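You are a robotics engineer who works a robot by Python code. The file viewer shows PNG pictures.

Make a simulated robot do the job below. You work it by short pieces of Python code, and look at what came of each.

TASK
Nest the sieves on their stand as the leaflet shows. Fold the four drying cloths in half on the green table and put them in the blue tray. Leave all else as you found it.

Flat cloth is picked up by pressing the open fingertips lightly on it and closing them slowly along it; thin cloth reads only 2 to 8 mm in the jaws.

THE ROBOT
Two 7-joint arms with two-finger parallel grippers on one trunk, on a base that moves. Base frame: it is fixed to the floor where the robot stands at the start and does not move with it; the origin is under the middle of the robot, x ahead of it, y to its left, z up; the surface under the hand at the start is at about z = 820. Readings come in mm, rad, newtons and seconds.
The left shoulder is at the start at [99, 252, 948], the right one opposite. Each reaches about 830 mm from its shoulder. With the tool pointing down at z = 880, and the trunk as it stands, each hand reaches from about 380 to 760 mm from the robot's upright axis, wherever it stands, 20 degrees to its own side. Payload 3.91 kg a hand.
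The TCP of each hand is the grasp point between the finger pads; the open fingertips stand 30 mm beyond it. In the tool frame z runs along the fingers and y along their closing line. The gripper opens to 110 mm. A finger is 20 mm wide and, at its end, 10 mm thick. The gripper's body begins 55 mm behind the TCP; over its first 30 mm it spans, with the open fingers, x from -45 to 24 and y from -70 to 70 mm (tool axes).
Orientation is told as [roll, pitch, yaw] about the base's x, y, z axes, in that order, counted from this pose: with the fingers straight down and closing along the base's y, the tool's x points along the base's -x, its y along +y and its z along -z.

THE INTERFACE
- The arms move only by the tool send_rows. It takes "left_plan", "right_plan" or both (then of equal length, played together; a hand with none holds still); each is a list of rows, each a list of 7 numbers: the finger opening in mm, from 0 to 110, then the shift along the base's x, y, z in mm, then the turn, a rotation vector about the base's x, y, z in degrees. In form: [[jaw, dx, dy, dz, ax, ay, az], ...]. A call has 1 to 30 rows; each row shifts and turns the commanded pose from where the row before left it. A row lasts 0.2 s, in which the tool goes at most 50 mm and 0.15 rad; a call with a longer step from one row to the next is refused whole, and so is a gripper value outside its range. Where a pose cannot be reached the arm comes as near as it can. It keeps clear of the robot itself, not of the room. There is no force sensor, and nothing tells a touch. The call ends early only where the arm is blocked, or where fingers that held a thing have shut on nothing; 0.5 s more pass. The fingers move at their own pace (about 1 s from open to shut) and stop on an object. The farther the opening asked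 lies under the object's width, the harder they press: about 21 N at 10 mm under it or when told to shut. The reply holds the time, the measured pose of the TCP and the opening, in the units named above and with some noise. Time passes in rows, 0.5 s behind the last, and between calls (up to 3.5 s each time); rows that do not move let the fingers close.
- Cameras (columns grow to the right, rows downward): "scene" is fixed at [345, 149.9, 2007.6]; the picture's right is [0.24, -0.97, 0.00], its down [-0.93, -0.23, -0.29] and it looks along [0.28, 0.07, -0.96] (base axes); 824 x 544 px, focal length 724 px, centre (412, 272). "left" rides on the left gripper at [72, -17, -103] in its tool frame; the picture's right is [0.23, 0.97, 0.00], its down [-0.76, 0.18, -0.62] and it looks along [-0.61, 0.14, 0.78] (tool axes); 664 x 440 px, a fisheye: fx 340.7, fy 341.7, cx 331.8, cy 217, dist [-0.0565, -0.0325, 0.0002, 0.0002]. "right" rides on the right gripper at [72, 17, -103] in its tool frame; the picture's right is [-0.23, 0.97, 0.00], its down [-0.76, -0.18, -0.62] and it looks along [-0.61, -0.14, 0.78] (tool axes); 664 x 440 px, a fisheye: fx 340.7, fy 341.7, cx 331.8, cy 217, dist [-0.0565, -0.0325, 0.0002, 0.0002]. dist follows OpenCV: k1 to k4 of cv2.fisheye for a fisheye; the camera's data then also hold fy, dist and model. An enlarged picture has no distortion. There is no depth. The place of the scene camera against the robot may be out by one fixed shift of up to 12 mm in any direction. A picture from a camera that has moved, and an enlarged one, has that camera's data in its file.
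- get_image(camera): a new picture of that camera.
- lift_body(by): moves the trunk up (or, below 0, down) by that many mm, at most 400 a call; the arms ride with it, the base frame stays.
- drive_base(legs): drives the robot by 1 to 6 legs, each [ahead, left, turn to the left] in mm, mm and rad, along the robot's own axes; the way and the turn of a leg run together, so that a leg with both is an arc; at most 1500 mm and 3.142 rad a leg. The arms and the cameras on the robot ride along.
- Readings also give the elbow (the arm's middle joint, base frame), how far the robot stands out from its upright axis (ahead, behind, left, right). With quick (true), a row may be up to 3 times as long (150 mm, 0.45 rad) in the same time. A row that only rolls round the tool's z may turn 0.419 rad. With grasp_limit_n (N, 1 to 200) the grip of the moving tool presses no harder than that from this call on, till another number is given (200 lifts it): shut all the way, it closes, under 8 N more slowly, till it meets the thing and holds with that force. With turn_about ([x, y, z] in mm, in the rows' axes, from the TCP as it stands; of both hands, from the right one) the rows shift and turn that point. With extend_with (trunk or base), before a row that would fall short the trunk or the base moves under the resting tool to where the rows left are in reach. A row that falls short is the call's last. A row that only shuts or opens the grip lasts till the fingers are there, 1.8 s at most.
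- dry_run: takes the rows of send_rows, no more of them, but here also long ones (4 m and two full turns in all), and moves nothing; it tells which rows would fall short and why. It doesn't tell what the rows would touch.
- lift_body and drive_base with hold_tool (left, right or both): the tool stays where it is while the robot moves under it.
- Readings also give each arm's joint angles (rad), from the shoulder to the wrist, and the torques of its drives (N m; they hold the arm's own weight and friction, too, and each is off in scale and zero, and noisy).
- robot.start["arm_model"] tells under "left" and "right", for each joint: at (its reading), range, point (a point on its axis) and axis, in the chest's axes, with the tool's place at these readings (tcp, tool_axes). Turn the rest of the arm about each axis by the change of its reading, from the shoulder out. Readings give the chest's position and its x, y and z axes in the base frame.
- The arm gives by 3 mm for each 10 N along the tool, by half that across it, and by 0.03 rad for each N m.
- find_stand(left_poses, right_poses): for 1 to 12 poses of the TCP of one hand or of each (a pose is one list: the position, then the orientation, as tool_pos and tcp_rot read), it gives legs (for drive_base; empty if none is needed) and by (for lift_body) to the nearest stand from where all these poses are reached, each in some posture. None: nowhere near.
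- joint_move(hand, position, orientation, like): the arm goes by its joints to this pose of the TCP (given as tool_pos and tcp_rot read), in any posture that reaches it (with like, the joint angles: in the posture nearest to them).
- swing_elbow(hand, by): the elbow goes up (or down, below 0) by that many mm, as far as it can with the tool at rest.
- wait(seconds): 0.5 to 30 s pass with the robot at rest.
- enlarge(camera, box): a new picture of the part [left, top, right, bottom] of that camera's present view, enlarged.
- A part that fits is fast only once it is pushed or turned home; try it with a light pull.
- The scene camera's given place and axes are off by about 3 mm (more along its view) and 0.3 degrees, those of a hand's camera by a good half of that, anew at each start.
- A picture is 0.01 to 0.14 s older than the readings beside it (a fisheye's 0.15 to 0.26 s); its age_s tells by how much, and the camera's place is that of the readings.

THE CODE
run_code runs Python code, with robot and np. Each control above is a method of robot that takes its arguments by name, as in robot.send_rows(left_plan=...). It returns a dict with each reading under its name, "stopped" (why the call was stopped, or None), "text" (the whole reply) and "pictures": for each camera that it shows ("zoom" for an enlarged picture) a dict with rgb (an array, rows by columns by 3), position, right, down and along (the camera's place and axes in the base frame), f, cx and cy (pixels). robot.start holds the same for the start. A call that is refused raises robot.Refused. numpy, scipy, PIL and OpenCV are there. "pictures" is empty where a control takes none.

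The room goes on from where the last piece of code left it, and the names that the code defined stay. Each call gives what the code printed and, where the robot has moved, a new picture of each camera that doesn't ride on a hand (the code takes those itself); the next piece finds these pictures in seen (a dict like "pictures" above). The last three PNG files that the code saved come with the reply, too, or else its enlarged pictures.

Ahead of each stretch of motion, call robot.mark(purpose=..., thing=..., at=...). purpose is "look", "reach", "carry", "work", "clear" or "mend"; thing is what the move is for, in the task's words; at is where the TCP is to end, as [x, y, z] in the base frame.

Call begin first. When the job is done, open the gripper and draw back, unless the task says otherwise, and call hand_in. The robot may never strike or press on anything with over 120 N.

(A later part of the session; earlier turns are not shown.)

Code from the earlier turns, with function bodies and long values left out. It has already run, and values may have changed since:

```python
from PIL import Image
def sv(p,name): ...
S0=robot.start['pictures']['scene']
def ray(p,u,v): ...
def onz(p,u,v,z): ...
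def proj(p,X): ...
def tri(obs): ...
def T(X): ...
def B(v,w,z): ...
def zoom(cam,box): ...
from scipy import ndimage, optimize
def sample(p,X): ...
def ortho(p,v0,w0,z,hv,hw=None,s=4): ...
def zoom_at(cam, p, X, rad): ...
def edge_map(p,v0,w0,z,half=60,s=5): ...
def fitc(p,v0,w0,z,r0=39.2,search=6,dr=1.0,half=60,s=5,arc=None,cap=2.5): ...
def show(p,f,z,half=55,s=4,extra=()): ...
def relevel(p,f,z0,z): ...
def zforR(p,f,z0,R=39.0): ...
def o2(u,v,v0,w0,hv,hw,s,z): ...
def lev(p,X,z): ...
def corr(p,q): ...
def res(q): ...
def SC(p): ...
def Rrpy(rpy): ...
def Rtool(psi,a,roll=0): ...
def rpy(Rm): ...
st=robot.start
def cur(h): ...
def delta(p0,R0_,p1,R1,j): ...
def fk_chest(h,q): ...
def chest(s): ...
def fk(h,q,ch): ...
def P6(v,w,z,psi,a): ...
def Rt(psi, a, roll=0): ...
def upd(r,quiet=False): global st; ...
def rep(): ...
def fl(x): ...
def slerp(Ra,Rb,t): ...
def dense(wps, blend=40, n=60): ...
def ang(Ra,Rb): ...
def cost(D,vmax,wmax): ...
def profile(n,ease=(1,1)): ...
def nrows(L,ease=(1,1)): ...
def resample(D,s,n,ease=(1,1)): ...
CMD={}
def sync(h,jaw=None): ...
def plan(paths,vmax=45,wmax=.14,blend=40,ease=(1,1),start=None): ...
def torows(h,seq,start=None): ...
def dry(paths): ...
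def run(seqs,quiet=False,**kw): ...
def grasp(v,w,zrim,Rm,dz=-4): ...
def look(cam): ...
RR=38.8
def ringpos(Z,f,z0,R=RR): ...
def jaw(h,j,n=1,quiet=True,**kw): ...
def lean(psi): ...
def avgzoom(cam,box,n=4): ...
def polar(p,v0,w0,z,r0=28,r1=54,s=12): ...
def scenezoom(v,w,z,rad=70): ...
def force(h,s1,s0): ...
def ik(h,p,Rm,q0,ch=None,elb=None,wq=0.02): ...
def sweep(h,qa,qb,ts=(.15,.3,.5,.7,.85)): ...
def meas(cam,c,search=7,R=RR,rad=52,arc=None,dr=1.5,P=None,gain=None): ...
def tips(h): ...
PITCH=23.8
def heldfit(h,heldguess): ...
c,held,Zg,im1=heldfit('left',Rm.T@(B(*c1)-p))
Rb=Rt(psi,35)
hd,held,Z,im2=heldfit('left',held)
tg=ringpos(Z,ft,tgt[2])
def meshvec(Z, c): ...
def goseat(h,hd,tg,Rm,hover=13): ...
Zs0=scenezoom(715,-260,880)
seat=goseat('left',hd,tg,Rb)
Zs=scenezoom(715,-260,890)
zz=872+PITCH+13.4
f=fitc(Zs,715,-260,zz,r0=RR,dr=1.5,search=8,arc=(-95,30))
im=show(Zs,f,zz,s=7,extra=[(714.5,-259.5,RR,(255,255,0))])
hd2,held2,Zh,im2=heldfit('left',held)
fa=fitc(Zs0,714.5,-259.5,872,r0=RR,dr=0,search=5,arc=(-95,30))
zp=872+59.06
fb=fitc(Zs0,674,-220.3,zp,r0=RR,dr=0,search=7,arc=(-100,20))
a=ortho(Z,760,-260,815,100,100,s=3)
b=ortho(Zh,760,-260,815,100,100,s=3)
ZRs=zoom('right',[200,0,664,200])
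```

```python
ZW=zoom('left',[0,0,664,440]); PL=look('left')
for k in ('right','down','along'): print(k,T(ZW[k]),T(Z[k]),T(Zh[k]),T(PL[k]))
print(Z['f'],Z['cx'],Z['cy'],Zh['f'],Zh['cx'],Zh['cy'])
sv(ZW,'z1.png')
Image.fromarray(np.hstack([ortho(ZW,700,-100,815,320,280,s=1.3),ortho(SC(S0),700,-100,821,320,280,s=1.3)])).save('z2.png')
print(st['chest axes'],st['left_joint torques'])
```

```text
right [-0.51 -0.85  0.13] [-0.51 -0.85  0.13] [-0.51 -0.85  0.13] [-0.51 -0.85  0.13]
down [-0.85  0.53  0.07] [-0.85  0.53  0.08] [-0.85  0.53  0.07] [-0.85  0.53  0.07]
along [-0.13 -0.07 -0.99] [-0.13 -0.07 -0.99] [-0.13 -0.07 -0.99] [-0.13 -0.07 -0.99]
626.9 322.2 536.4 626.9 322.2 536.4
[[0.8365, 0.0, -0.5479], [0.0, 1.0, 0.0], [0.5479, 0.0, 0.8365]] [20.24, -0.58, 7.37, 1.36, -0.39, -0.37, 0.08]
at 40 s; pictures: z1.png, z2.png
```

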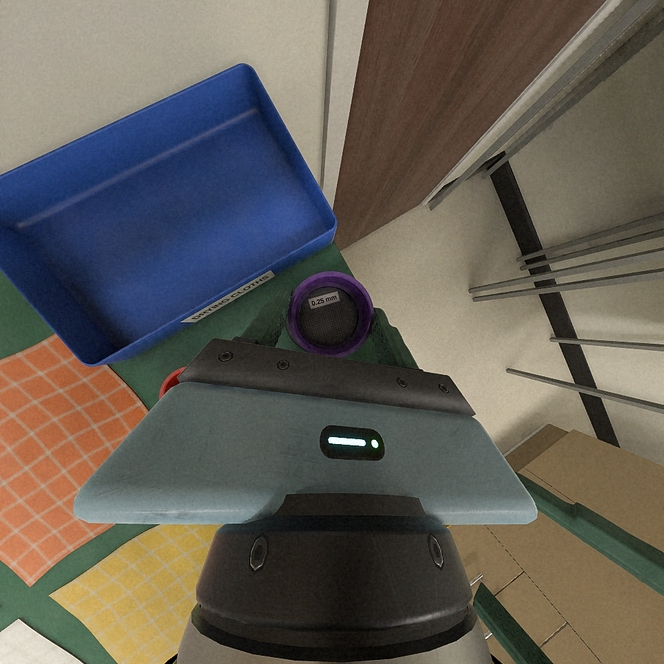

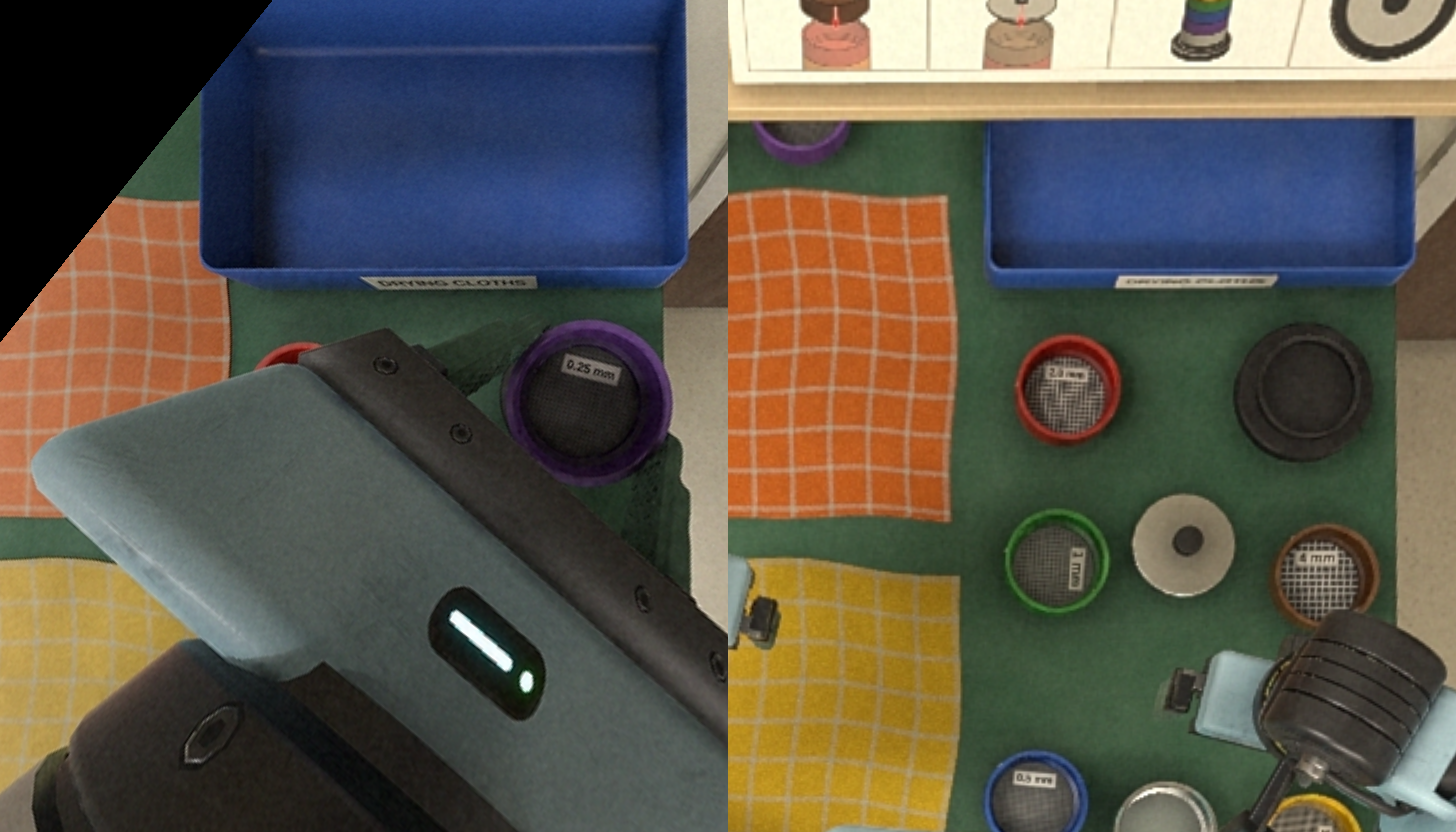

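```python
seat=seat+B(0.75,4.8,0)
run(plan({'left':[(seat+[0,0,11],Rb,62)]},vmax=6))
```

```text
left tcp [ 708.27 -250.48  914.  ] jaw 76.8 elb [ 529.19  111.13 1024.  ] q [ 2.06  0.04 -1.35  1.16 -2.09  1.24  0.64]
right tcp [ 469.97 -290.1   974.5 ] jaw 98.3 elb [ 215.52 -581.91 1119.2 ] q [ 2.52  0.99 -1.66  2.2  -1.36  1.21  0.19]
t 41.2 base [74.8, 1.2, 0.001] chest [ 133.38  -33.01 1056.8 ] bow 33.2 out [720.0, 310.0, 310.0, 580.0] [-307.0, 207.0]
left err [-0.21  0.56  0.15] rot [0.16 0.1  0.06]
at 41 s; pictures: scene
```

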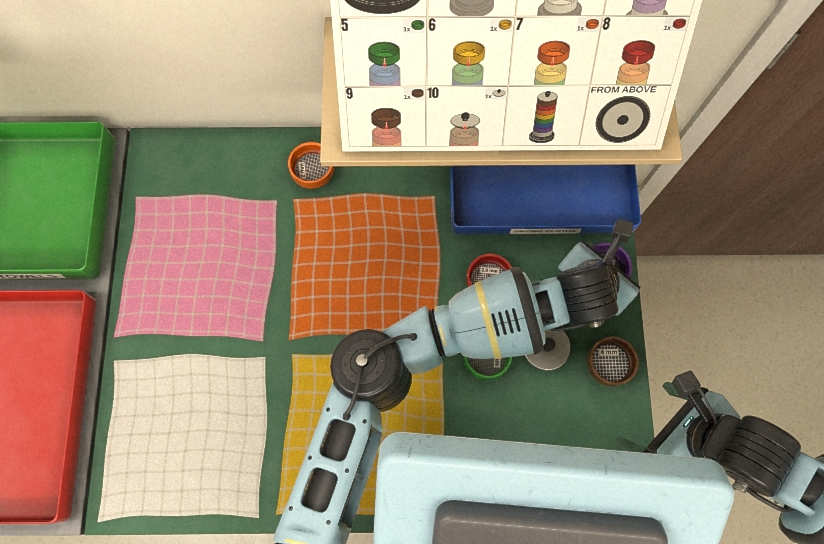

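```python
Zs=scenezoom(715,-260,890)
zz=872+PITCH+11.4
f=fitc(Zs,715,-260,zz,r0=RR,dr=0,search=6,arc=(-95,30)); print(f)
ZRs=zoom('right',[200,0,664,200])
ims=[np.clip(ortho(ZRs,715,-260,z,70,s=5)*1.5,0,255).astype(np.uint8) for z in (874,885)]
Image.fromarray(np.hstack(ims)).save('z3.png')
for z in (872,874,876): print(z,fitc(ZRs,718,-260,z,r0=RR,dr=0,search=6,arc=(95,250)),fitc(ZRs,718,-260,z+11.4,r0=RR,dr=0,search=6,arc=(120,230)))
```

```text
[ 713.64 -258.36   38.8     0.82    0.83    0.04]
872 [ 721.73 -258.91   38.8     0.6     0.85    0.12] [ 721.08 -258.64   38.8     0.78    0.97    0.06]
874 [ 720.17 -259.15   38.8     0.6     0.88    0.09] [ 719.42 -258.95   38.8     0.77    1.      0.06]
876 [ 718.59 -259.34   38.8     0.59    0.88    0.09] [ 717.74 -259.19   38.8     0.77    1.      0.09]
at 41 s; pictures: z3.png
```

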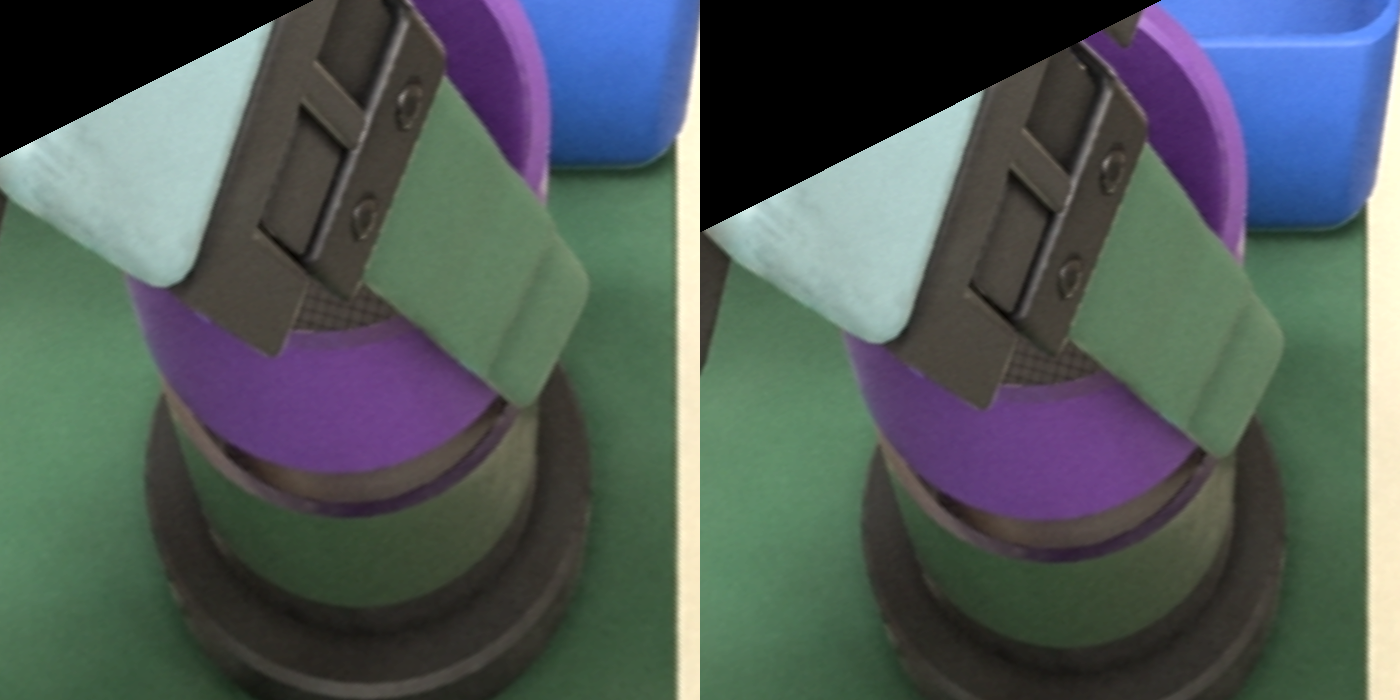

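```python
seat=seat+B(0.8,-0.4,0)
s_free=st
run(plan({'left':[(seat+[0,0,7],Rb,62,2),(seat-[0,0,3],Rb,62)]},vmax=5))
print(force('left',st,s_free), 'above seat',st['left_tool_pos'][2]-seat[2])
```

```text
left tcp [ 709.34 -251.57  902.1 ] jaw 76.8 elb [ 529.19  111.13 1017.  ] q [ 2.05  0.04 -1.35  1.16 -2.11  1.22  0.64]
right tcp [ 469.85 -290.17  974.6 ] jaw 98.3 elb [ 215.52 -581.91 1119.2 ] q [ 2.52  0.99 -1.66  2.2  -1.36  1.21  0.19]
t 42.5 base [74.8, 1.2, 0.001] chest [ 133.16  -33.06 1056.8 ] bow 33.2 out [720.0, 320.0, 310.0, 580.0] [-307.0, 207.0]
left err [ 0.06 -0.12  2.25] rot [-0.18 -0.04  0.01]
[ 0.75 -1.1   4.1 ] above seat -0.7463508091491349
at 43 s; pictures: scene
```

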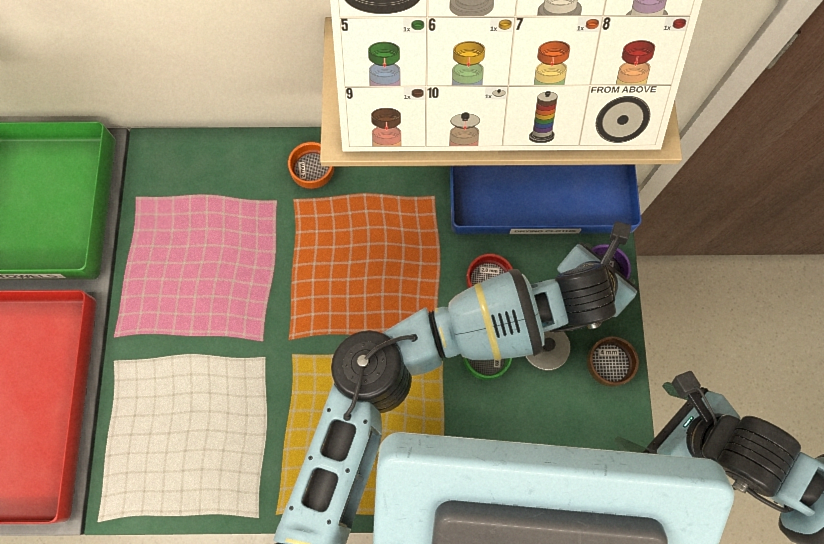

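```python
ZRs=zoom('right',[200,0,664,200])
Image.fromarray(np.clip(ortho(ZRs,715,-260,874,70,s=5)*1.5,0,255).astype(np.uint8)).save('z3.png')
Zs=scenezoom(715,-260,890); print(fitc(Zs,715,-260,872+PITCH,r0=RR,dr=0,search=6,arc=(-95,30)))
```

```text
[ 714.61 -259.47   38.8     0.83    0.86    0.05]
at 43 s; pictures: z3.png
```

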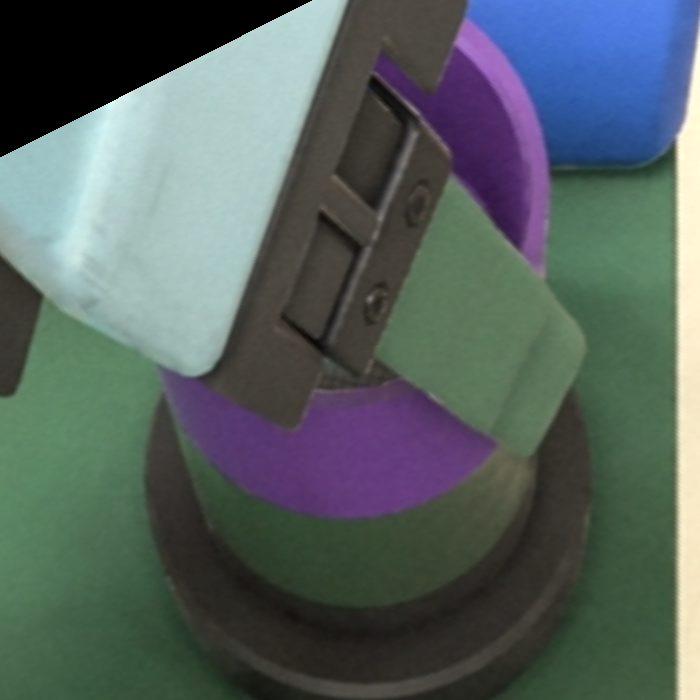

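```python
robot.mark(purpose='clear',thing='purple sieve',at=fl(CMD['left'][0]-45*lean(-42)+[0,0,45]))
jaw('left',98)
Ro=Rt(-3,35); gpo=grasp(921,230,847.5,Ro,dz=-4.5); preo=gpo-32*lean(-3)+[0,0,30]
Rp=Rt(65,25); gp=grasp(405,-51,853,Rp); pre=gp+[0,0,52]
pL=CMD['left'][0]
robot.mark(purpose='reach',thing='blue sieve',at=fl(gp))
pl=plan({'left':[(pL-30*lean(-42)+[0,0,40],Rb,98,20),(B(700,-20,940),Rt(-28,35),98,80),(B(770,205,915),Rt(-8,35),98,60),(preo,Ro,98)],
         'right':[(B(420,-130,945),Rt(60,25),100,60),(pre,Rp,100)]}); print(dry(pl)); run(pl)
```

```text
every row is in reach
left tcp [879.42 232.55 886.5 ] jaw 97.8 elb [ 496.08  376.97 1010.  ] q [ 1.97  0.86 -1.25  1.21 -2.05  1.16  0.55]
right tcp [401.61 -56.84 915.5 ] jaw 98.3 elb [ 371.46 -433.84 1137.7 ] q [ 2.45  0.33 -1.67  2.29 -1.61  1.03  0.64]
t 47.2 base [74.8, 1.2, 0.001] chest [ 133.38  -33.01 1055.5 ] bow 33.3 out [760.0, 320.0, 560.0, 400.0] [-307.0, 207.0]
left err [-0.46  0.39  0.39] rot [ 0.   -0.01 -0.38]
right err [-0.54  0.29 -0.  ] rot [-0.22 -0.12  0.13]
at 47 s; pictures: scene
```

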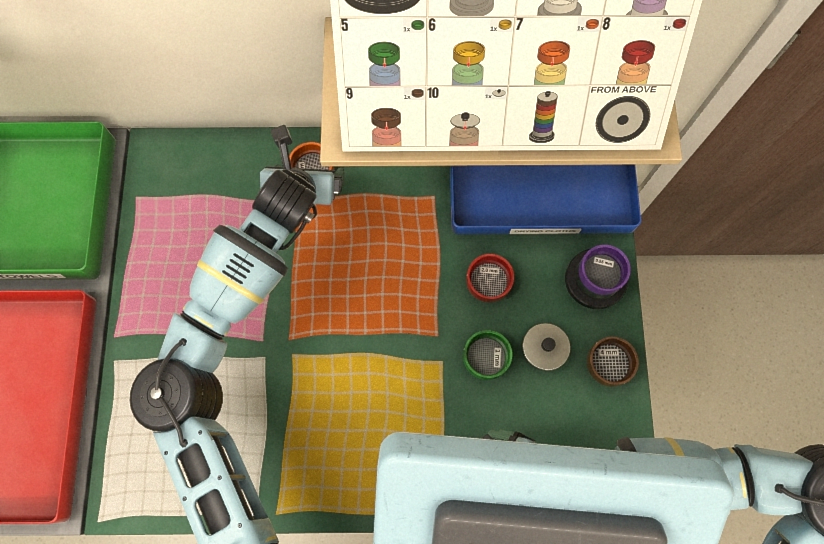

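```python
STK=dict(z=872+PITCH)   # rim height of the stack in the scene frame
def stackcheck(z):
    Zs=scenezoom(715,-260,z); f=fitc(Zs,714.6,-259.5,z,r0=RR,dr=.4,search=4); print('stack top (scene)',f); return Zs
Zs=stackcheck(STK['z'])
c1,c2,im,Z=meas('right',(405,-51,853))
def pick(h,c1,Rm,dz=-4,back=0):
    gp=grasp(*c1,Rm,dz=dz)
    w=[(gp,Rm,95)]
    if back: w=[(gp-8*lean(back)+[0,0,11],Rm,95,10)]+w
    run(plan({h:w},vmax=24),quiet=True); jaw(h,62)
    print('jaw',st[h+'_gripper_width'],'err',T(cur(h)[0]-gp))
    assert 74<st[h+'_gripper_width']<80
    return gp,Rm.T@(B(*c1)-gp)
assert np.linalg.norm(c1-[405,-51,853])<6
gp,held=pick('right',c1,Rp)
Rs=Rt(20,25); tgt=np.array([721.3,-259.8,874+PITCH])
robot.mark(purpose='carry',thing='blue sieve',at=fl(grasp(tgt[0],tgt[1],tgt[2]+PITCH,Rs)))
prep=grasp(tgt[0],tgt[1],tgt[2]+58,Rs)-55*lean(20)
pl=plan({'right':[(gp+[0,0,70],Rp,62,35),(prep-70*lean(-10),Rt(25,25),62,50),(prep,Rs,62)]},vmax=42); print(dry(pl)); run(pl)
Image.fromarray(im).save('z1.png'); sv(Zs,'z2.png')
```

```text
stack top (scene) [ 714.29 -259.09   38.84    0.97    0.99    0.05]
fit [406.89 -51.11  39.28   1.     1.     0.05] -> [407.14 -51.02 855.29] | inner [407.17 -50.52 851.75] [0.73 0.92 0.13]
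jaw 77.0 err [-0.56  0.51 -0.09]
every row is in reach
left tcp [879.66 232.7  886.1 ] jaw 97.8 elb [ 495.96  376.89 1010.  ] q [ 1.97  0.86 -1.25  1.21 -2.05  1.16  0.55]
right tcp [ 663.35 -281.29  966.  ] jaw 77.0 elb [ 337.54 -489.31 1129.1 ] q [ 2.45  0.53 -1.74  1.51 -1.48  1.17  0.41]
t 52.2 base [74.8, 1.2, 0.001] chest [ 133.62  -33.27 1055.2 ] bow 33.3 out [760.0, 320.0, 560.0, 460.0] [-307.0, 207.0]
right err [ 0.09 -0.37 -0.3 ] rot [ 0.08  0.07 -0.24]
at 52 s; pictures: scene, z1.png, z2.png
```

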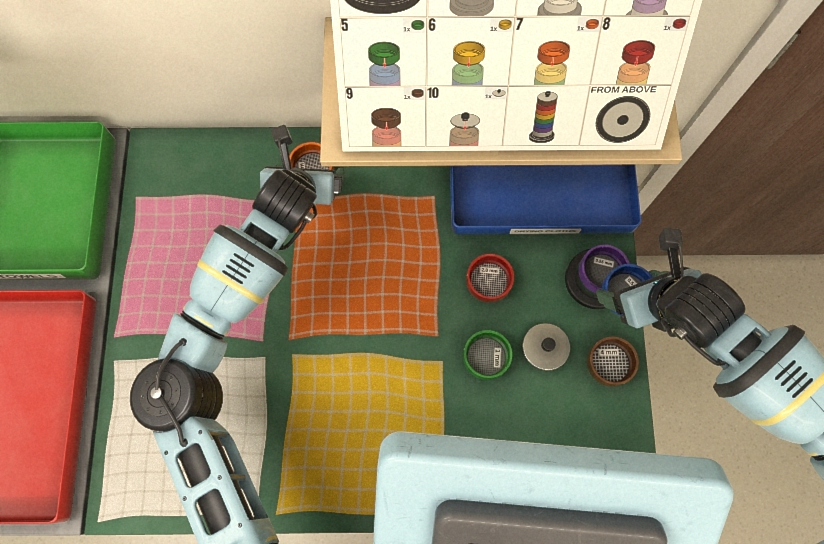

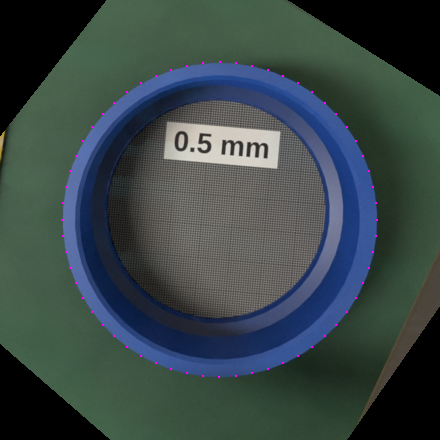

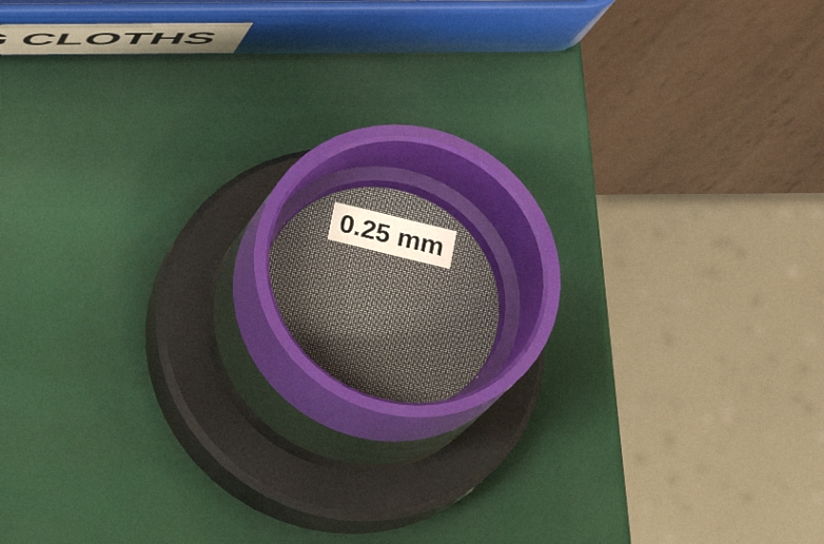

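```python
def align(h,psi,tgt,held,sarc=(-50,100)):
    hd,held,Z,im2=heldfit(h,held)
    arc=(psi-110,psi+110)
    ft=fitc(Z,*tgt,r0=RR,dr=1.4,search=7,arc=arc); tg=ringpos(Z,ft,tgt[2]); 
    ft2=fitc(Z,*tg,r0=RR,dr=.33,search=.8,arc=arc); tg=ringpos(Z,ft2,tg[2]); print('target',tg,ft2[3:])
    d=tg-hd; print('hand delta',d)
    Zs=scenezoom(690,-260,STK['z']+30,95); a=STK['c']
    zs=STK['z']-d[2]; fs=fitc(Zs,a[0]-d[0],a[1]-d[1],zs,r0=RR,dr=0,search=3,arc=sarc); print('scene delta',a[:2]-fs[:2],fs[3:])
    Image.fromarray(np.hstack([im2,show(Z,ft2,tg[2]),show(Zs,fs,zs)])).save('z1.png')
    return hd,tg,held
STK['c']=np.array([714.29,-259.09])
hd,tg,held=align('right',20,tgt,held)
```

```text
held [ 670.43 -278.77  954.65] [0.74 0.84 0.05] in tool [ 2.02  0.04 13.46] in cam [ -1.13 -15.42 136.02]
target [ 720.58 -260.31  898.68] [0.99 1.   0.05]
hand delta [ 50.15  18.46 -55.97]
scene delta [50.03 19.01] [0.75 0.93 0.06]
at 52 s; pictures: z1.png
```

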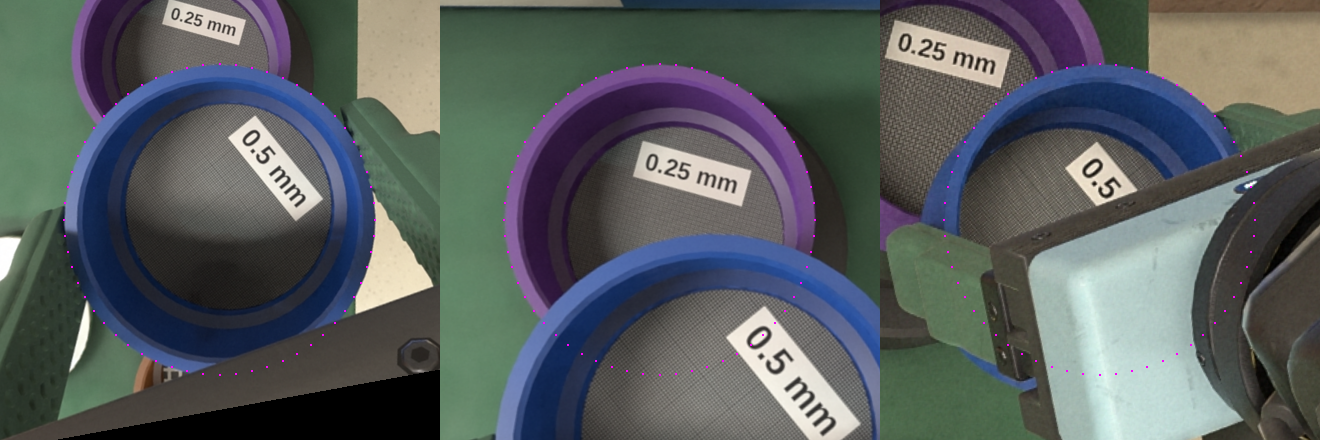

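```python
def setdown(h,d,Rm,press=3):
    p,_=cur(h); e=p-CMD[h][0]
    seat=CMD[h][0]+B(d[0],d[1],d[2]+PITCH)+e*np.array([.6,.6,1])
    a=plan({h:[(seat+[0,0,27],Rm,62,14),(seat+[0,0,10],Rm,62)]},vmax=24,ease=(1,1))[h]
    b=plan({h:[(seat-[0,0,press],Rm,62)]},vmax=5,ease=(0,1),start={h:a[-1]})[h]
    s0=st; run({h:a+b},quiet=True)
    dz=st[h+'_tool_pos'][2]-seat[2]; print('above seat',round(dz,2),'err',T(cur(h)[0]-CMD[h][0]),'force',force(h,st,s0))
    return seat,dz
seat,dz=setdown('right',tg-hd+[-.05,.27,0],Rs)
assert dz<1.5
robot.mark(purpose='clear',thing='blue sieve',at=fl(seat-45*lean(20)+[0,0,40]))
jaw('right',98); STK['z']+=PITCH
Rp=Rt(35,25); cg=np.array([588.5,-68.5,854.5]); gp=grasp(*cg,Rp); pre=gp+[0,0,50]
robot.mark(purpose='reach',thing='green sieve',at=fl(gp))
pl=plan({'right':[(seat-25*lean(20)+[0,0,40],Rs,98,20),(B(600,-245,965),Rt(25,25),98,50),(pre,Rp,98)]}); print(dry(pl)); run(pl)
```

```text
above seat -0.63 err [-0.3   0.74  2.37] force [6.29 1.45 1.4 ]
every row is in reach
left tcp [879.64 232.6  886.1 ] jaw 97.8 elb [ 495.96  376.89 1010.  ] q [ 1.97  0.86 -1.25  1.21 -2.05  1.16  0.55]
right tcp [582.6  -71.45 914.4 ] jaw 98.0 elb [ 392.39 -395.86 1127.2 ] q [ 2.42  0.2  -1.74  1.73 -1.62  1.08  0.73]
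t 57.1 base [74.8, 1.2, 0.001] chest [ 133.4   -32.91 1056.3 ] bow 33.2 out [760.0, 320.0, 560.0, 340.0] [-307.0, 207.0]
right err [-0.36  0.93 -0.6 ] rot [-0.3   0.12 -0.16]
at 57 s; pictures: scene
```

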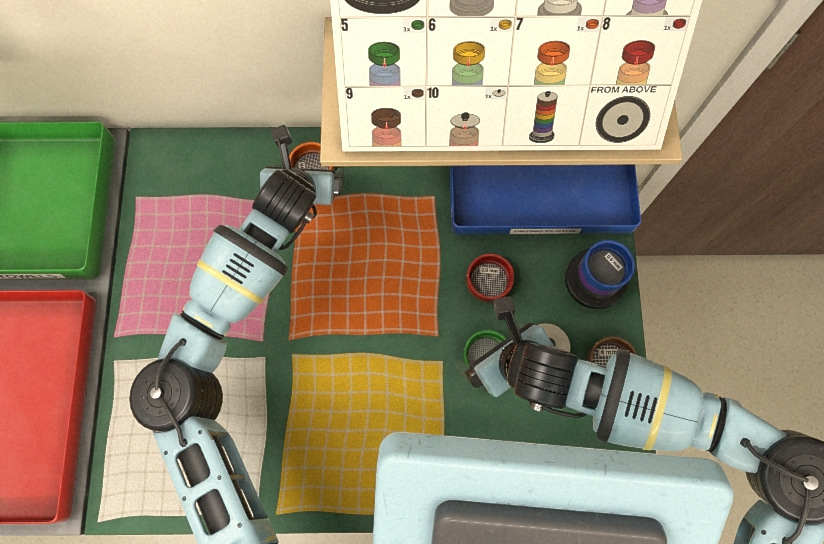

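```python
def stackcheck():
    z=STK['z']; Zs=scenezoom(715,-260,z-15,75); f=fitc(Zs,714.6,-259.5,z,r0=RR,dr=.4,search=4); print('stack top (scene)',z,f); STK['c']=f[:2]; sv(Zs,'z2.png'); return Zs
stackcheck()
c1,c2,im,Z=meas('right',cg); Image.fromarray(im).save('z1.png')
assert np.linalg.norm(c1-cg)<6
gp,held=pick('right',c1,Rp)
tgt=np.array([720.6,-260.1,tg[2]+PITCH])
robot.mark(purpose='carry',thing='green sieve',at=fl(grasp(tgt[0],tgt[1],tgt[2]+PITCH,Rs)))
prep=grasp(tgt[0],tgt[1],tgt[2]+58,Rs)-55*lean(20)
pl=plan({'right':[(gp+[0,0,75],Rp,62,40),(prep-65*lean(-40),Rt(23,25),62,50),(prep,Rs,62)]},vmax=40); print(dry(pl)); run(pl)
```

```text
stack top (scene) 919.5999999999999 [ 713.47 -258.67   38.86    0.95    0.98    0.05]
fit [590.04 -67.36  38.88   0.87   1.     0.05] -> [590.09 -67.37 854.87] | inner [590.06 -67.38 854.84] [0.82 0.81 0.04]
jaw 76.8 err [-0.74  0.53 -0.58]
every row is in reach
left tcp [879.66 232.7  886.1 ] jaw 97.8 elb [ 495.91  377.11 1009.8 ] q [ 1.97  0.86 -1.25  1.21 -2.05  1.16  0.55]
right tcp [ 662.24 -281.22  990.1 ] jaw 76.7 elb [ 336.32 -485.92 1139.1 ] q [ 2.48  0.52 -1.71  1.48 -1.45  1.22  0.39]
t 61.4 base [74.8, 1.2, 0.001] chest [ 133.4   -32.91 1056.3 ] bow 33.2 out [760.0, 320.0, 560.0, 460.0] [-307.0, 207.0]
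right err [-0.33  0.   -0.88] rot [-0.04  0.34 -0.22]
at 61 s; pictures: scene, z2.png, z1.png
```

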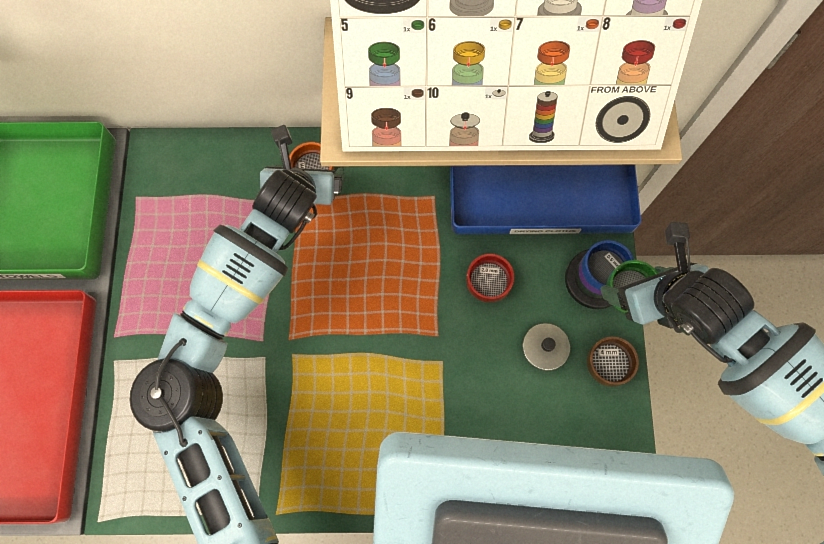

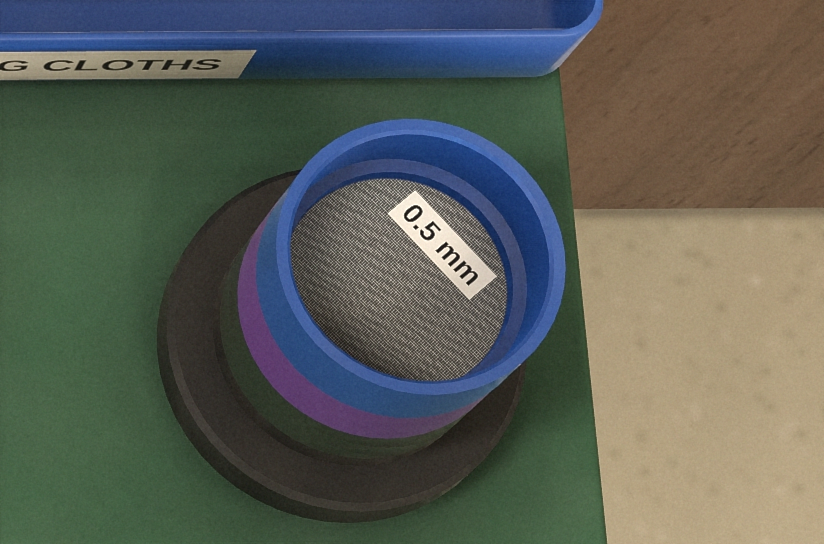

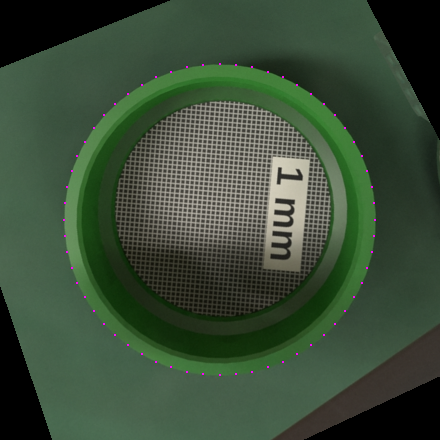

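```python
hd,tg,held=align('right',20,tgt,held)
```

```text
held [ 668.31 -278.86  980.  ] [0.67 0.78 0.05] in tool [ 1.69 -0.14 11.9 ] in cam [ -1.08 -14.19 135.08]
target [ 719.45 -259.    922.45] [0.97 1.   0.05]
hand delta [ 51.14  19.86 -57.54]
scene delta [51.39 19.73] [0.75 0.92 0.08]
at 61 s; pictures: z1.png
```

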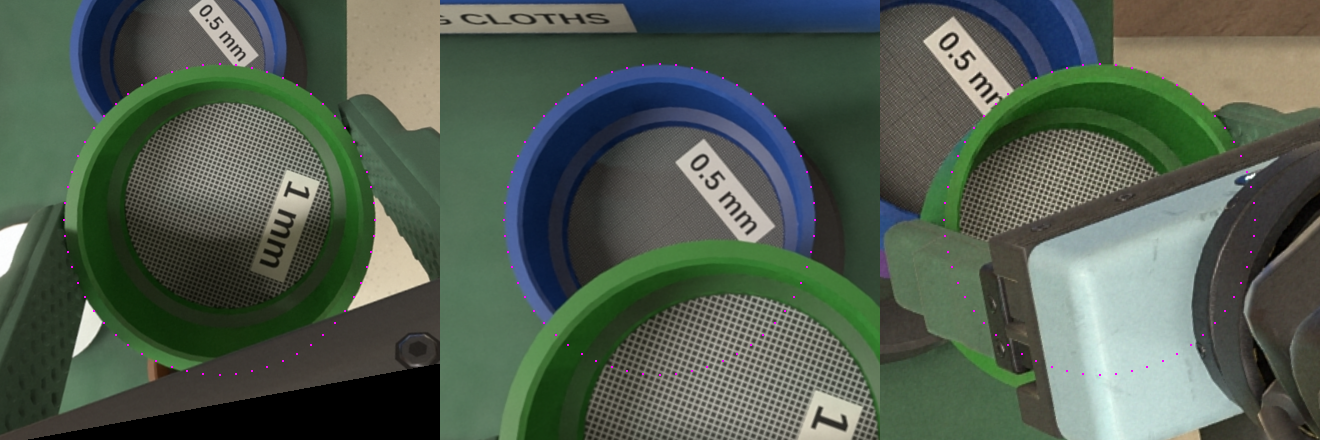

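```python
seat,dz=setdown('right',tg-hd+[.45,-.3,0],Rs)
assert dz<1.5
robot.mark(purpose='clear',thing='green sieve',at=fl(seat-45*lean(20)+[0,0,40]))
jaw('right',98); STK['z']+=PITCH
Rp=Rt(75,25); cg=np.array([371.5,-256.5,852.5]); gp=grasp(*cg,Rp); pre=gp+[0,0,50]
robot.mark(purpose='reach',thing='yellow sieve',at=fl(gp))
pl=plan({'right':[(seat-25*lean(20)+[0,0,40],Rs,98,20),(B(600,-275,990),Rt(28,25),98,60),(pre,Rp,98)]}); print(dry({'right':pl['right']+[(gp,Rp,98)]})); run(pl)
```

```text
above seat -0.36 err [-0.13  0.74  2.64] force [3.19 1.73 5.24]
every row is in reach
left tcp [879.56 233.13 886.5 ] jaw 97.8 elb [ 495.91  377.11 1009.8 ] q [ 1.97  0.86 -1.25  1.21 -2.05  1.16  0.55]
right tcp [ 369.11 -262.66  912.8 ] jaw 97.8 elb [ 183.18 -600.59 1082.  ] q [ 2.39  1.12 -1.66  2.47 -1.32  1.14 -0.23]
t 66.5 base [74.8, 1.2, 0.001] chest [ 133.59  -32.96 1055.8 ] bow 33.3 out [760.0, 320.0, 560.0, 600.0] [-307.0, 207.0]
right err [-0.64  0.37 -0.2 ] rot [-0.19 -0.15  0.04]
at 66 s; pictures: scene
```

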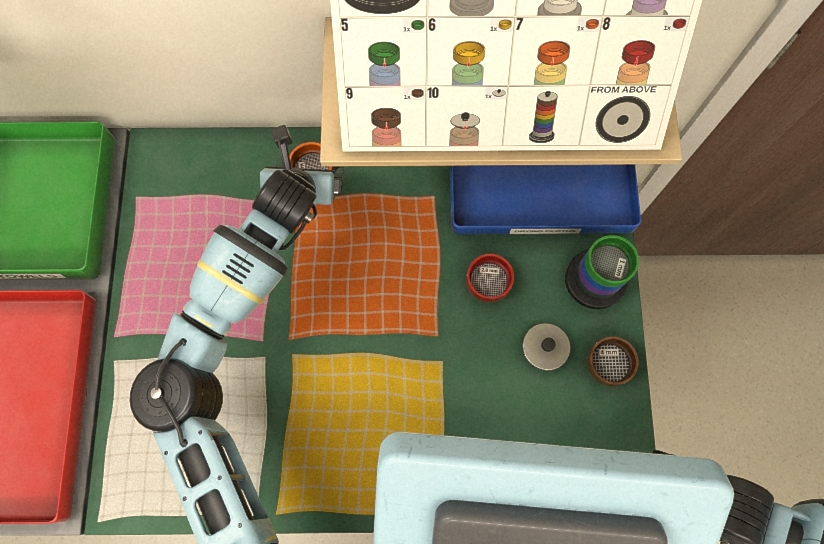

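```python
for z in (1110,1135): print('camera front at last pre-place',T(onz(SC(S0),679,225,z)))
print('shelf edge',T(onz(SC(S0),600,160,1135)),T(onz(SC(S0),321,161,1135)),'leaflet foot',T(onz(SC(S0),600,150,1137)))
stackcheck()
c1,c2,im,Z=meas('right',cg); Image.fromarray(im).save('z1.png')
assert np.linalg.norm(c1-cg)<6
gp,held=pick('right',c1,Rp)
tgt=np.array([719.5,-259.3,tg[2]+PITCH])
robot.mark(purpose='carry',thing='yellow sieve',at=fl(grasp(tgt[0],tgt[1],tgt[2]+PITCH,Rs)))
prep=grasp(tgt[0],tgt[1],tgt[2]+58,Rs)-55*lean(20)
pl=plan({'right':[(gp+[0,0,70],Rp,62,40),(prep-90*lean(0),Rt(27,25),62,60),(prep,Rs,62)]},vmax=42); print(dry(pl)); run(pl)
```

```text
camera front at last pre-place [ 707.34 -298.01 1110.  ]
camera front at last pre-place [ 698.04 -287.97 1135.  ]
shelf edge [ 789.25 -193.75 1135.  ] [ 788.   173.1 1135. ] leaflet foot [ 802.74 -194.29 1137.  ]
stack top (scene) 943.3999999999999 [ 713.53 -258.25   38.83    0.92    0.99    0.05]
fit [ 367.53 -257.54   38.87    1.      1.      0.04] -> [ 367.58 -257.52  852.81] | inner [ 367.54 -257.52  852.56] [0.77 0.69 0.01]
jaw 76.0 err [-0.23 -0.32 -0.32]
every row is in reach
left tcp [879.56 233.13 886.4 ] jaw 97.8 elb [ 495.99  376.99 1010.9 ] q [ 1.97  0.86 -1.25  1.21 -2.05  1.16  0.55]
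right tcp [ 661.36 -280.59 1014.2 ] jaw 75.9 elb [ 335.07 -482.63 1150.  ] q [ 2.51  0.51 -1.69  1.46 -1.42  1.26  0.37]
t 71.0 base [74.8, 1.2, 0.001] chest [ 133.52  -32.84 1056.7 ] bow 33.2 out [760.0, 310.0, 560.0, 460.0] [-307.0, 207.0]
right err [-0.1  -0.17 -0.55] rot [-0.34  0.14  0.01]
at 71 s; pictures: scene, z2.png, z1.png
```

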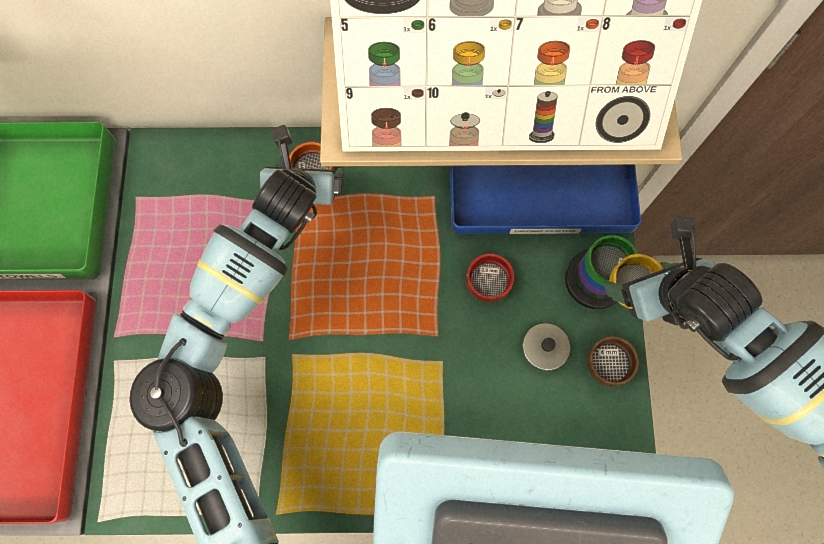

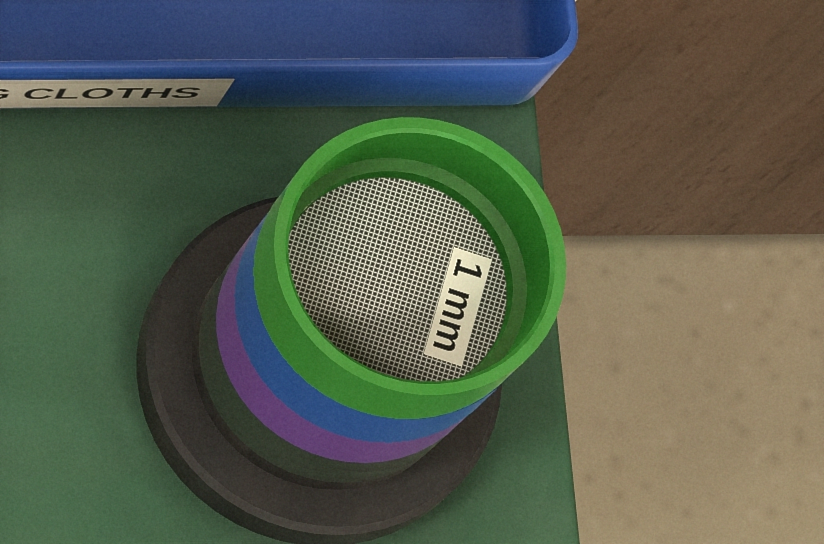

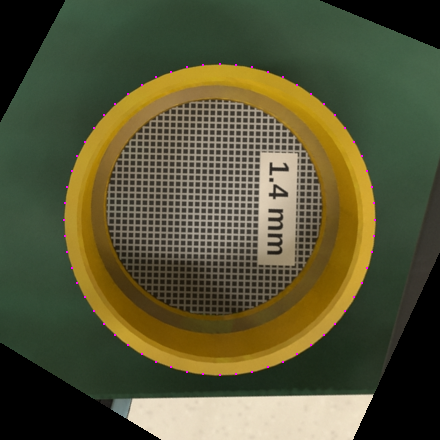

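```python
hd,tg,held=align('right',20,tgt,held)
```

```text
held [ 669.68 -277.33 1004.88] [0.76 0.82 0.05] in tool [ 4.23 -0.25 12.2 ] in cam [ -1.56 -16.1  133.8 ]
target [ 721.9  -259.41  946.06] [0.89 0.99 0.05]
hand delta [ 52.21  17.93 -58.82]
scene delta [50.22 18.24] [0.81 0.93 0.09]
at 71 s; pictures: z1.png
```

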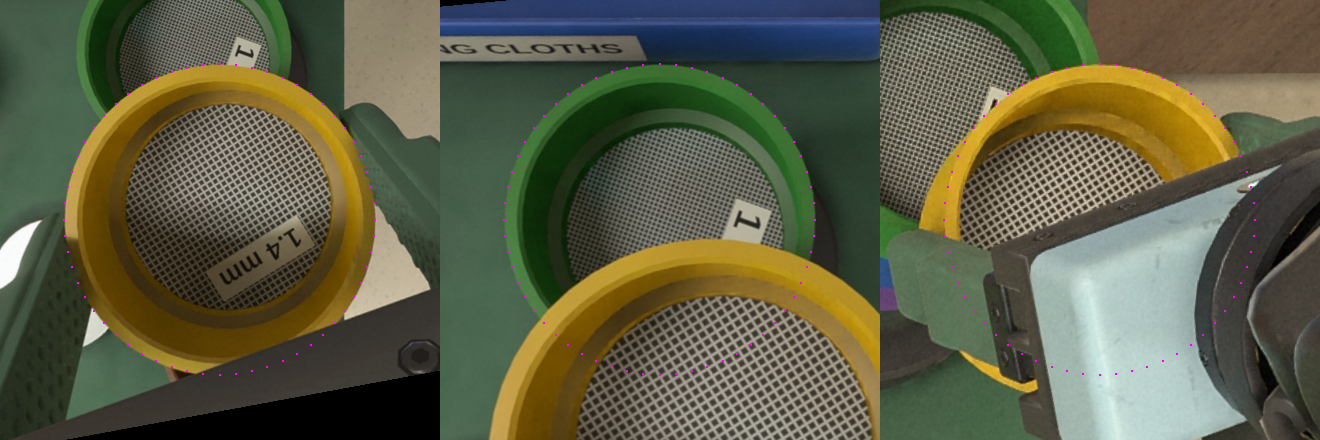

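```python
seat,dz=setdown('right',np.array([50.6,18.0,-58.7]),Rs)
assert dz<1.5
STK['z']+=PITCH
robot.mark(purpose='clear',thing='yellow sieve',at=fl(B(520,-330,1010)))
jaw('right',98)
pl=plan({'right':[(seat-25*lean(20)+[0,0,40],Rs,98,20),(B(500,-330,1010),Rt(35,25),98)]}); print(dry(pl)); run(pl)
co,c2,im,Z=meas('left',(921,230,847.5)); Image.fromarray(im).save('z1.png')
stackcheck()
Rb=Rt(-42,35); zt=867.3+4*PITCH
print(dry({'left':[(grasp(*co,Ro),Ro,95),(grasp(800,200,880,Ro),Ro,95),(B(690,30,980),Rt(-27,35),95),(grasp(673,-223,zt+58,Rb),Rb,95),(grasp(714,-260,zt+54,Rb),Rb,95),(grasp(714,-260,zt+20,Rb),Rb,95)]}))
```

```text
above seat -0.2 err [-0.24 -0.46  2.8 ] force [ 1.37 -0.66  3.44]
every row is in reach
left tcp [879.59 233.23 886.3 ] jaw 97.8 elb [ 496.06  376.87 1010.  ] q [ 1.97  0.86 -1.25  1.21 -2.05  1.16  0.55]
right tcp [ 499.85 -330.04 1009.8 ] jaw 97.9 elb [ 209.5  -581.25 1131.1 ] q [ 2.59  0.99 -1.66  2.05 -1.32  1.28  0.23]
t 76.1 base [74.8, 1.2, 0.001] chest [ 133.52  -32.84 1056.4 ] bow 33.2 out [760.0, 320.0, 560.0, 580.0] [-307.0, 207.0]
right err [-0.15 -0.04 -0.2 ] rot [-0.14  0.13  0.01]
fit [920.79 232.59  38.63   0.99   1.     0.05] -> [920.97 232.52 846.76] | inner [922.18 232.73 843.75] [0.55 0.88 0.14]
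stack top (scene) 967.1999999999998 [ 713.51 -259.4    38.85    0.96    0.98    0.05]
every row is in reach
at 76 s; pictures: scene, z1.png, z2.png
```

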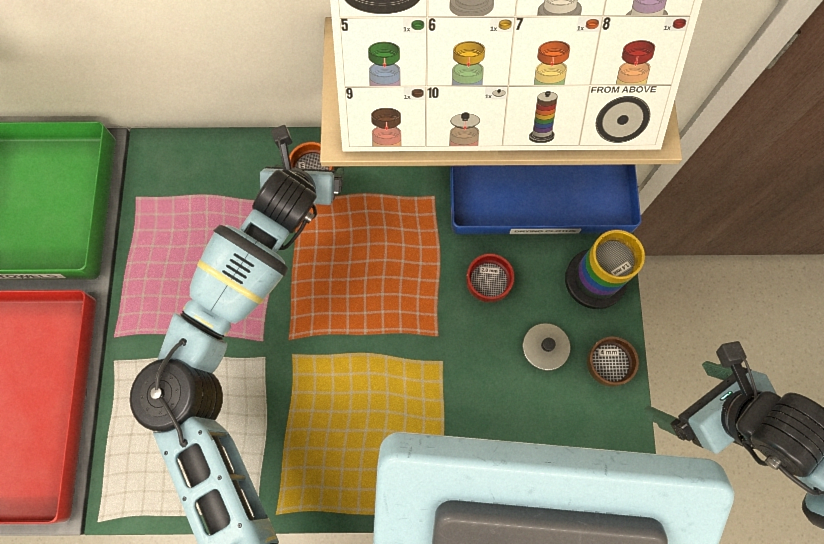

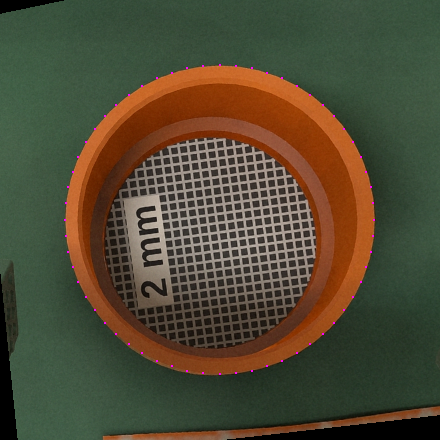

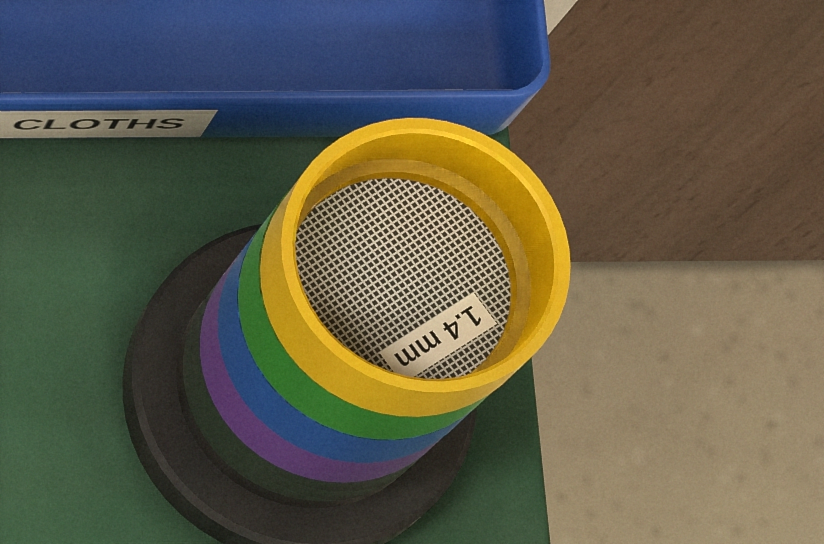

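```python
robot.mark(purpose='reach',thing='orange sieve',at=fl(grasp(*co,Ro)))
gp,held=pick('left',co,Ro,dz=-4.5,back=-3)
tgt=np.array([713.5,-257.5,zt])
robot.mark(purpose='carry',thing='orange sieve',at=fl(grasp(tgt[0],tgt[1],tgt[2]+PITCH,Rb)))
prep=grasp(tgt[0],tgt[1],tgt[2]+58,Rb)-55*lean(-42)
pl=plan({'left':[(gp+B(-20,0,24),Ro,62,15),(B(810,212,884),Rt(-8,35),62,30),(B(695,90,945),Rt(-22,35),62,60),(prep-85*lean(-70),Rt(-39,35),62,50),(prep,Rb,62)]},vmax=44)
pl['left'].append(pl['left'][-1]); print(dry(pl)); run(pl)
```

```text
jaw 76.0 err [-0.3   0.58 -0.17]
every row is in reach
STOPPED: stopped in row 5 (left hand): the held thing left the tool; the commanded pose is now the measured one
clock: 79.2
left_tool_pos: [708.6, 355.4, 902.8]
left_tcp_rot: [-0.009, 0.613, -3.121]
left_gripper_width: 61.8
left_joint angles: [1.946, 1.033, -1.257, 1.751, -2.065, 1.269, 0.75]
left_joint torques: [15.15, 1.15, 8.66, 0.22, -0.3, -0.19, -0.05]
left_elbow: [347.0, 523.1, 1014.1]
right_tool_pos: [564.4, -200.6, 1009.2]
right_tcp_rot: [-0.002, 0.431, -2.288]
right_gripper_width: 97.9
right_joint angles: [2.587, 0.99, -1.655, 2.051, -1.323, 1.286, 0.23]
right_joint torques: [14.63, -4.32, 8.83, -2.97, -0.22, -0.43, 0.07]
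right_elbow: [343.9, -514.0, 1130.1]
left joints allow a turn about the tool's z of: [3.84, -2.967]
trunk travel left (down, up): [-306.0, 208.0]
robot x, y, heading: [74.8, 1.2, 0.001]
stands out: [660.0, 320.0, 600.0, 580.0]
chest position: [137.5, -0.1, 1055.2]
chest axes: [[0.8359, 0.0, -0.5488], [0.0, 1.0, 0.0001], [0.5488, -0.0001, 0.8359]]
stopped in row 5 (left hand): the held thing left the tool; the commanded pose is now the measured one
Traceback (most recent call last):
  File "code52", line 8, in <module>
    pl['left'].append(pl['left'][-1]); print(dry(pl)); run(pl)
                                                       ~~~^^^^
  File "code15", line 67, in run
    raise RuntimeError('stopped')
RuntimeError: stopped
at 79 s; pictures: scene
```

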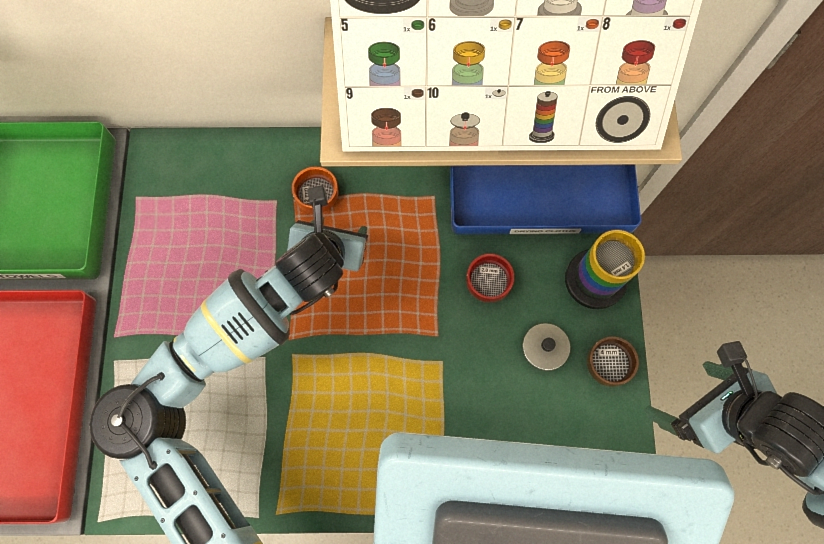

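```python
hd,tg,held=align('left',-42,tgt,held,sarc=(-100,30))
```

```text
held [784.7  175.36 893.11] [0.2  0.37 0.3 ] in tool [ 3.47 -2.98 14.32] in cam [ -2.11 -17.42 135.8 ]
numpy/_core/fromnumeric.py:3860: RuntimeWarning: Mean of empty slice.
  return _methods._mean(a, axis=axis, dtype=dtype,
numpy/_core/_methods.py:144: RuntimeWarning: invalid value encountered in scalar divide
  ret = ret.dtype.type(ret / rcount)
target [ 702.41 -286.39  959.42] [ 0.  0. nan]
hand delta [ -82.29 -461.75   66.31]
scene delta [ -79.29 -458.75] [ 0.  0. nan]
at 79 s; pictures: z1.png
```

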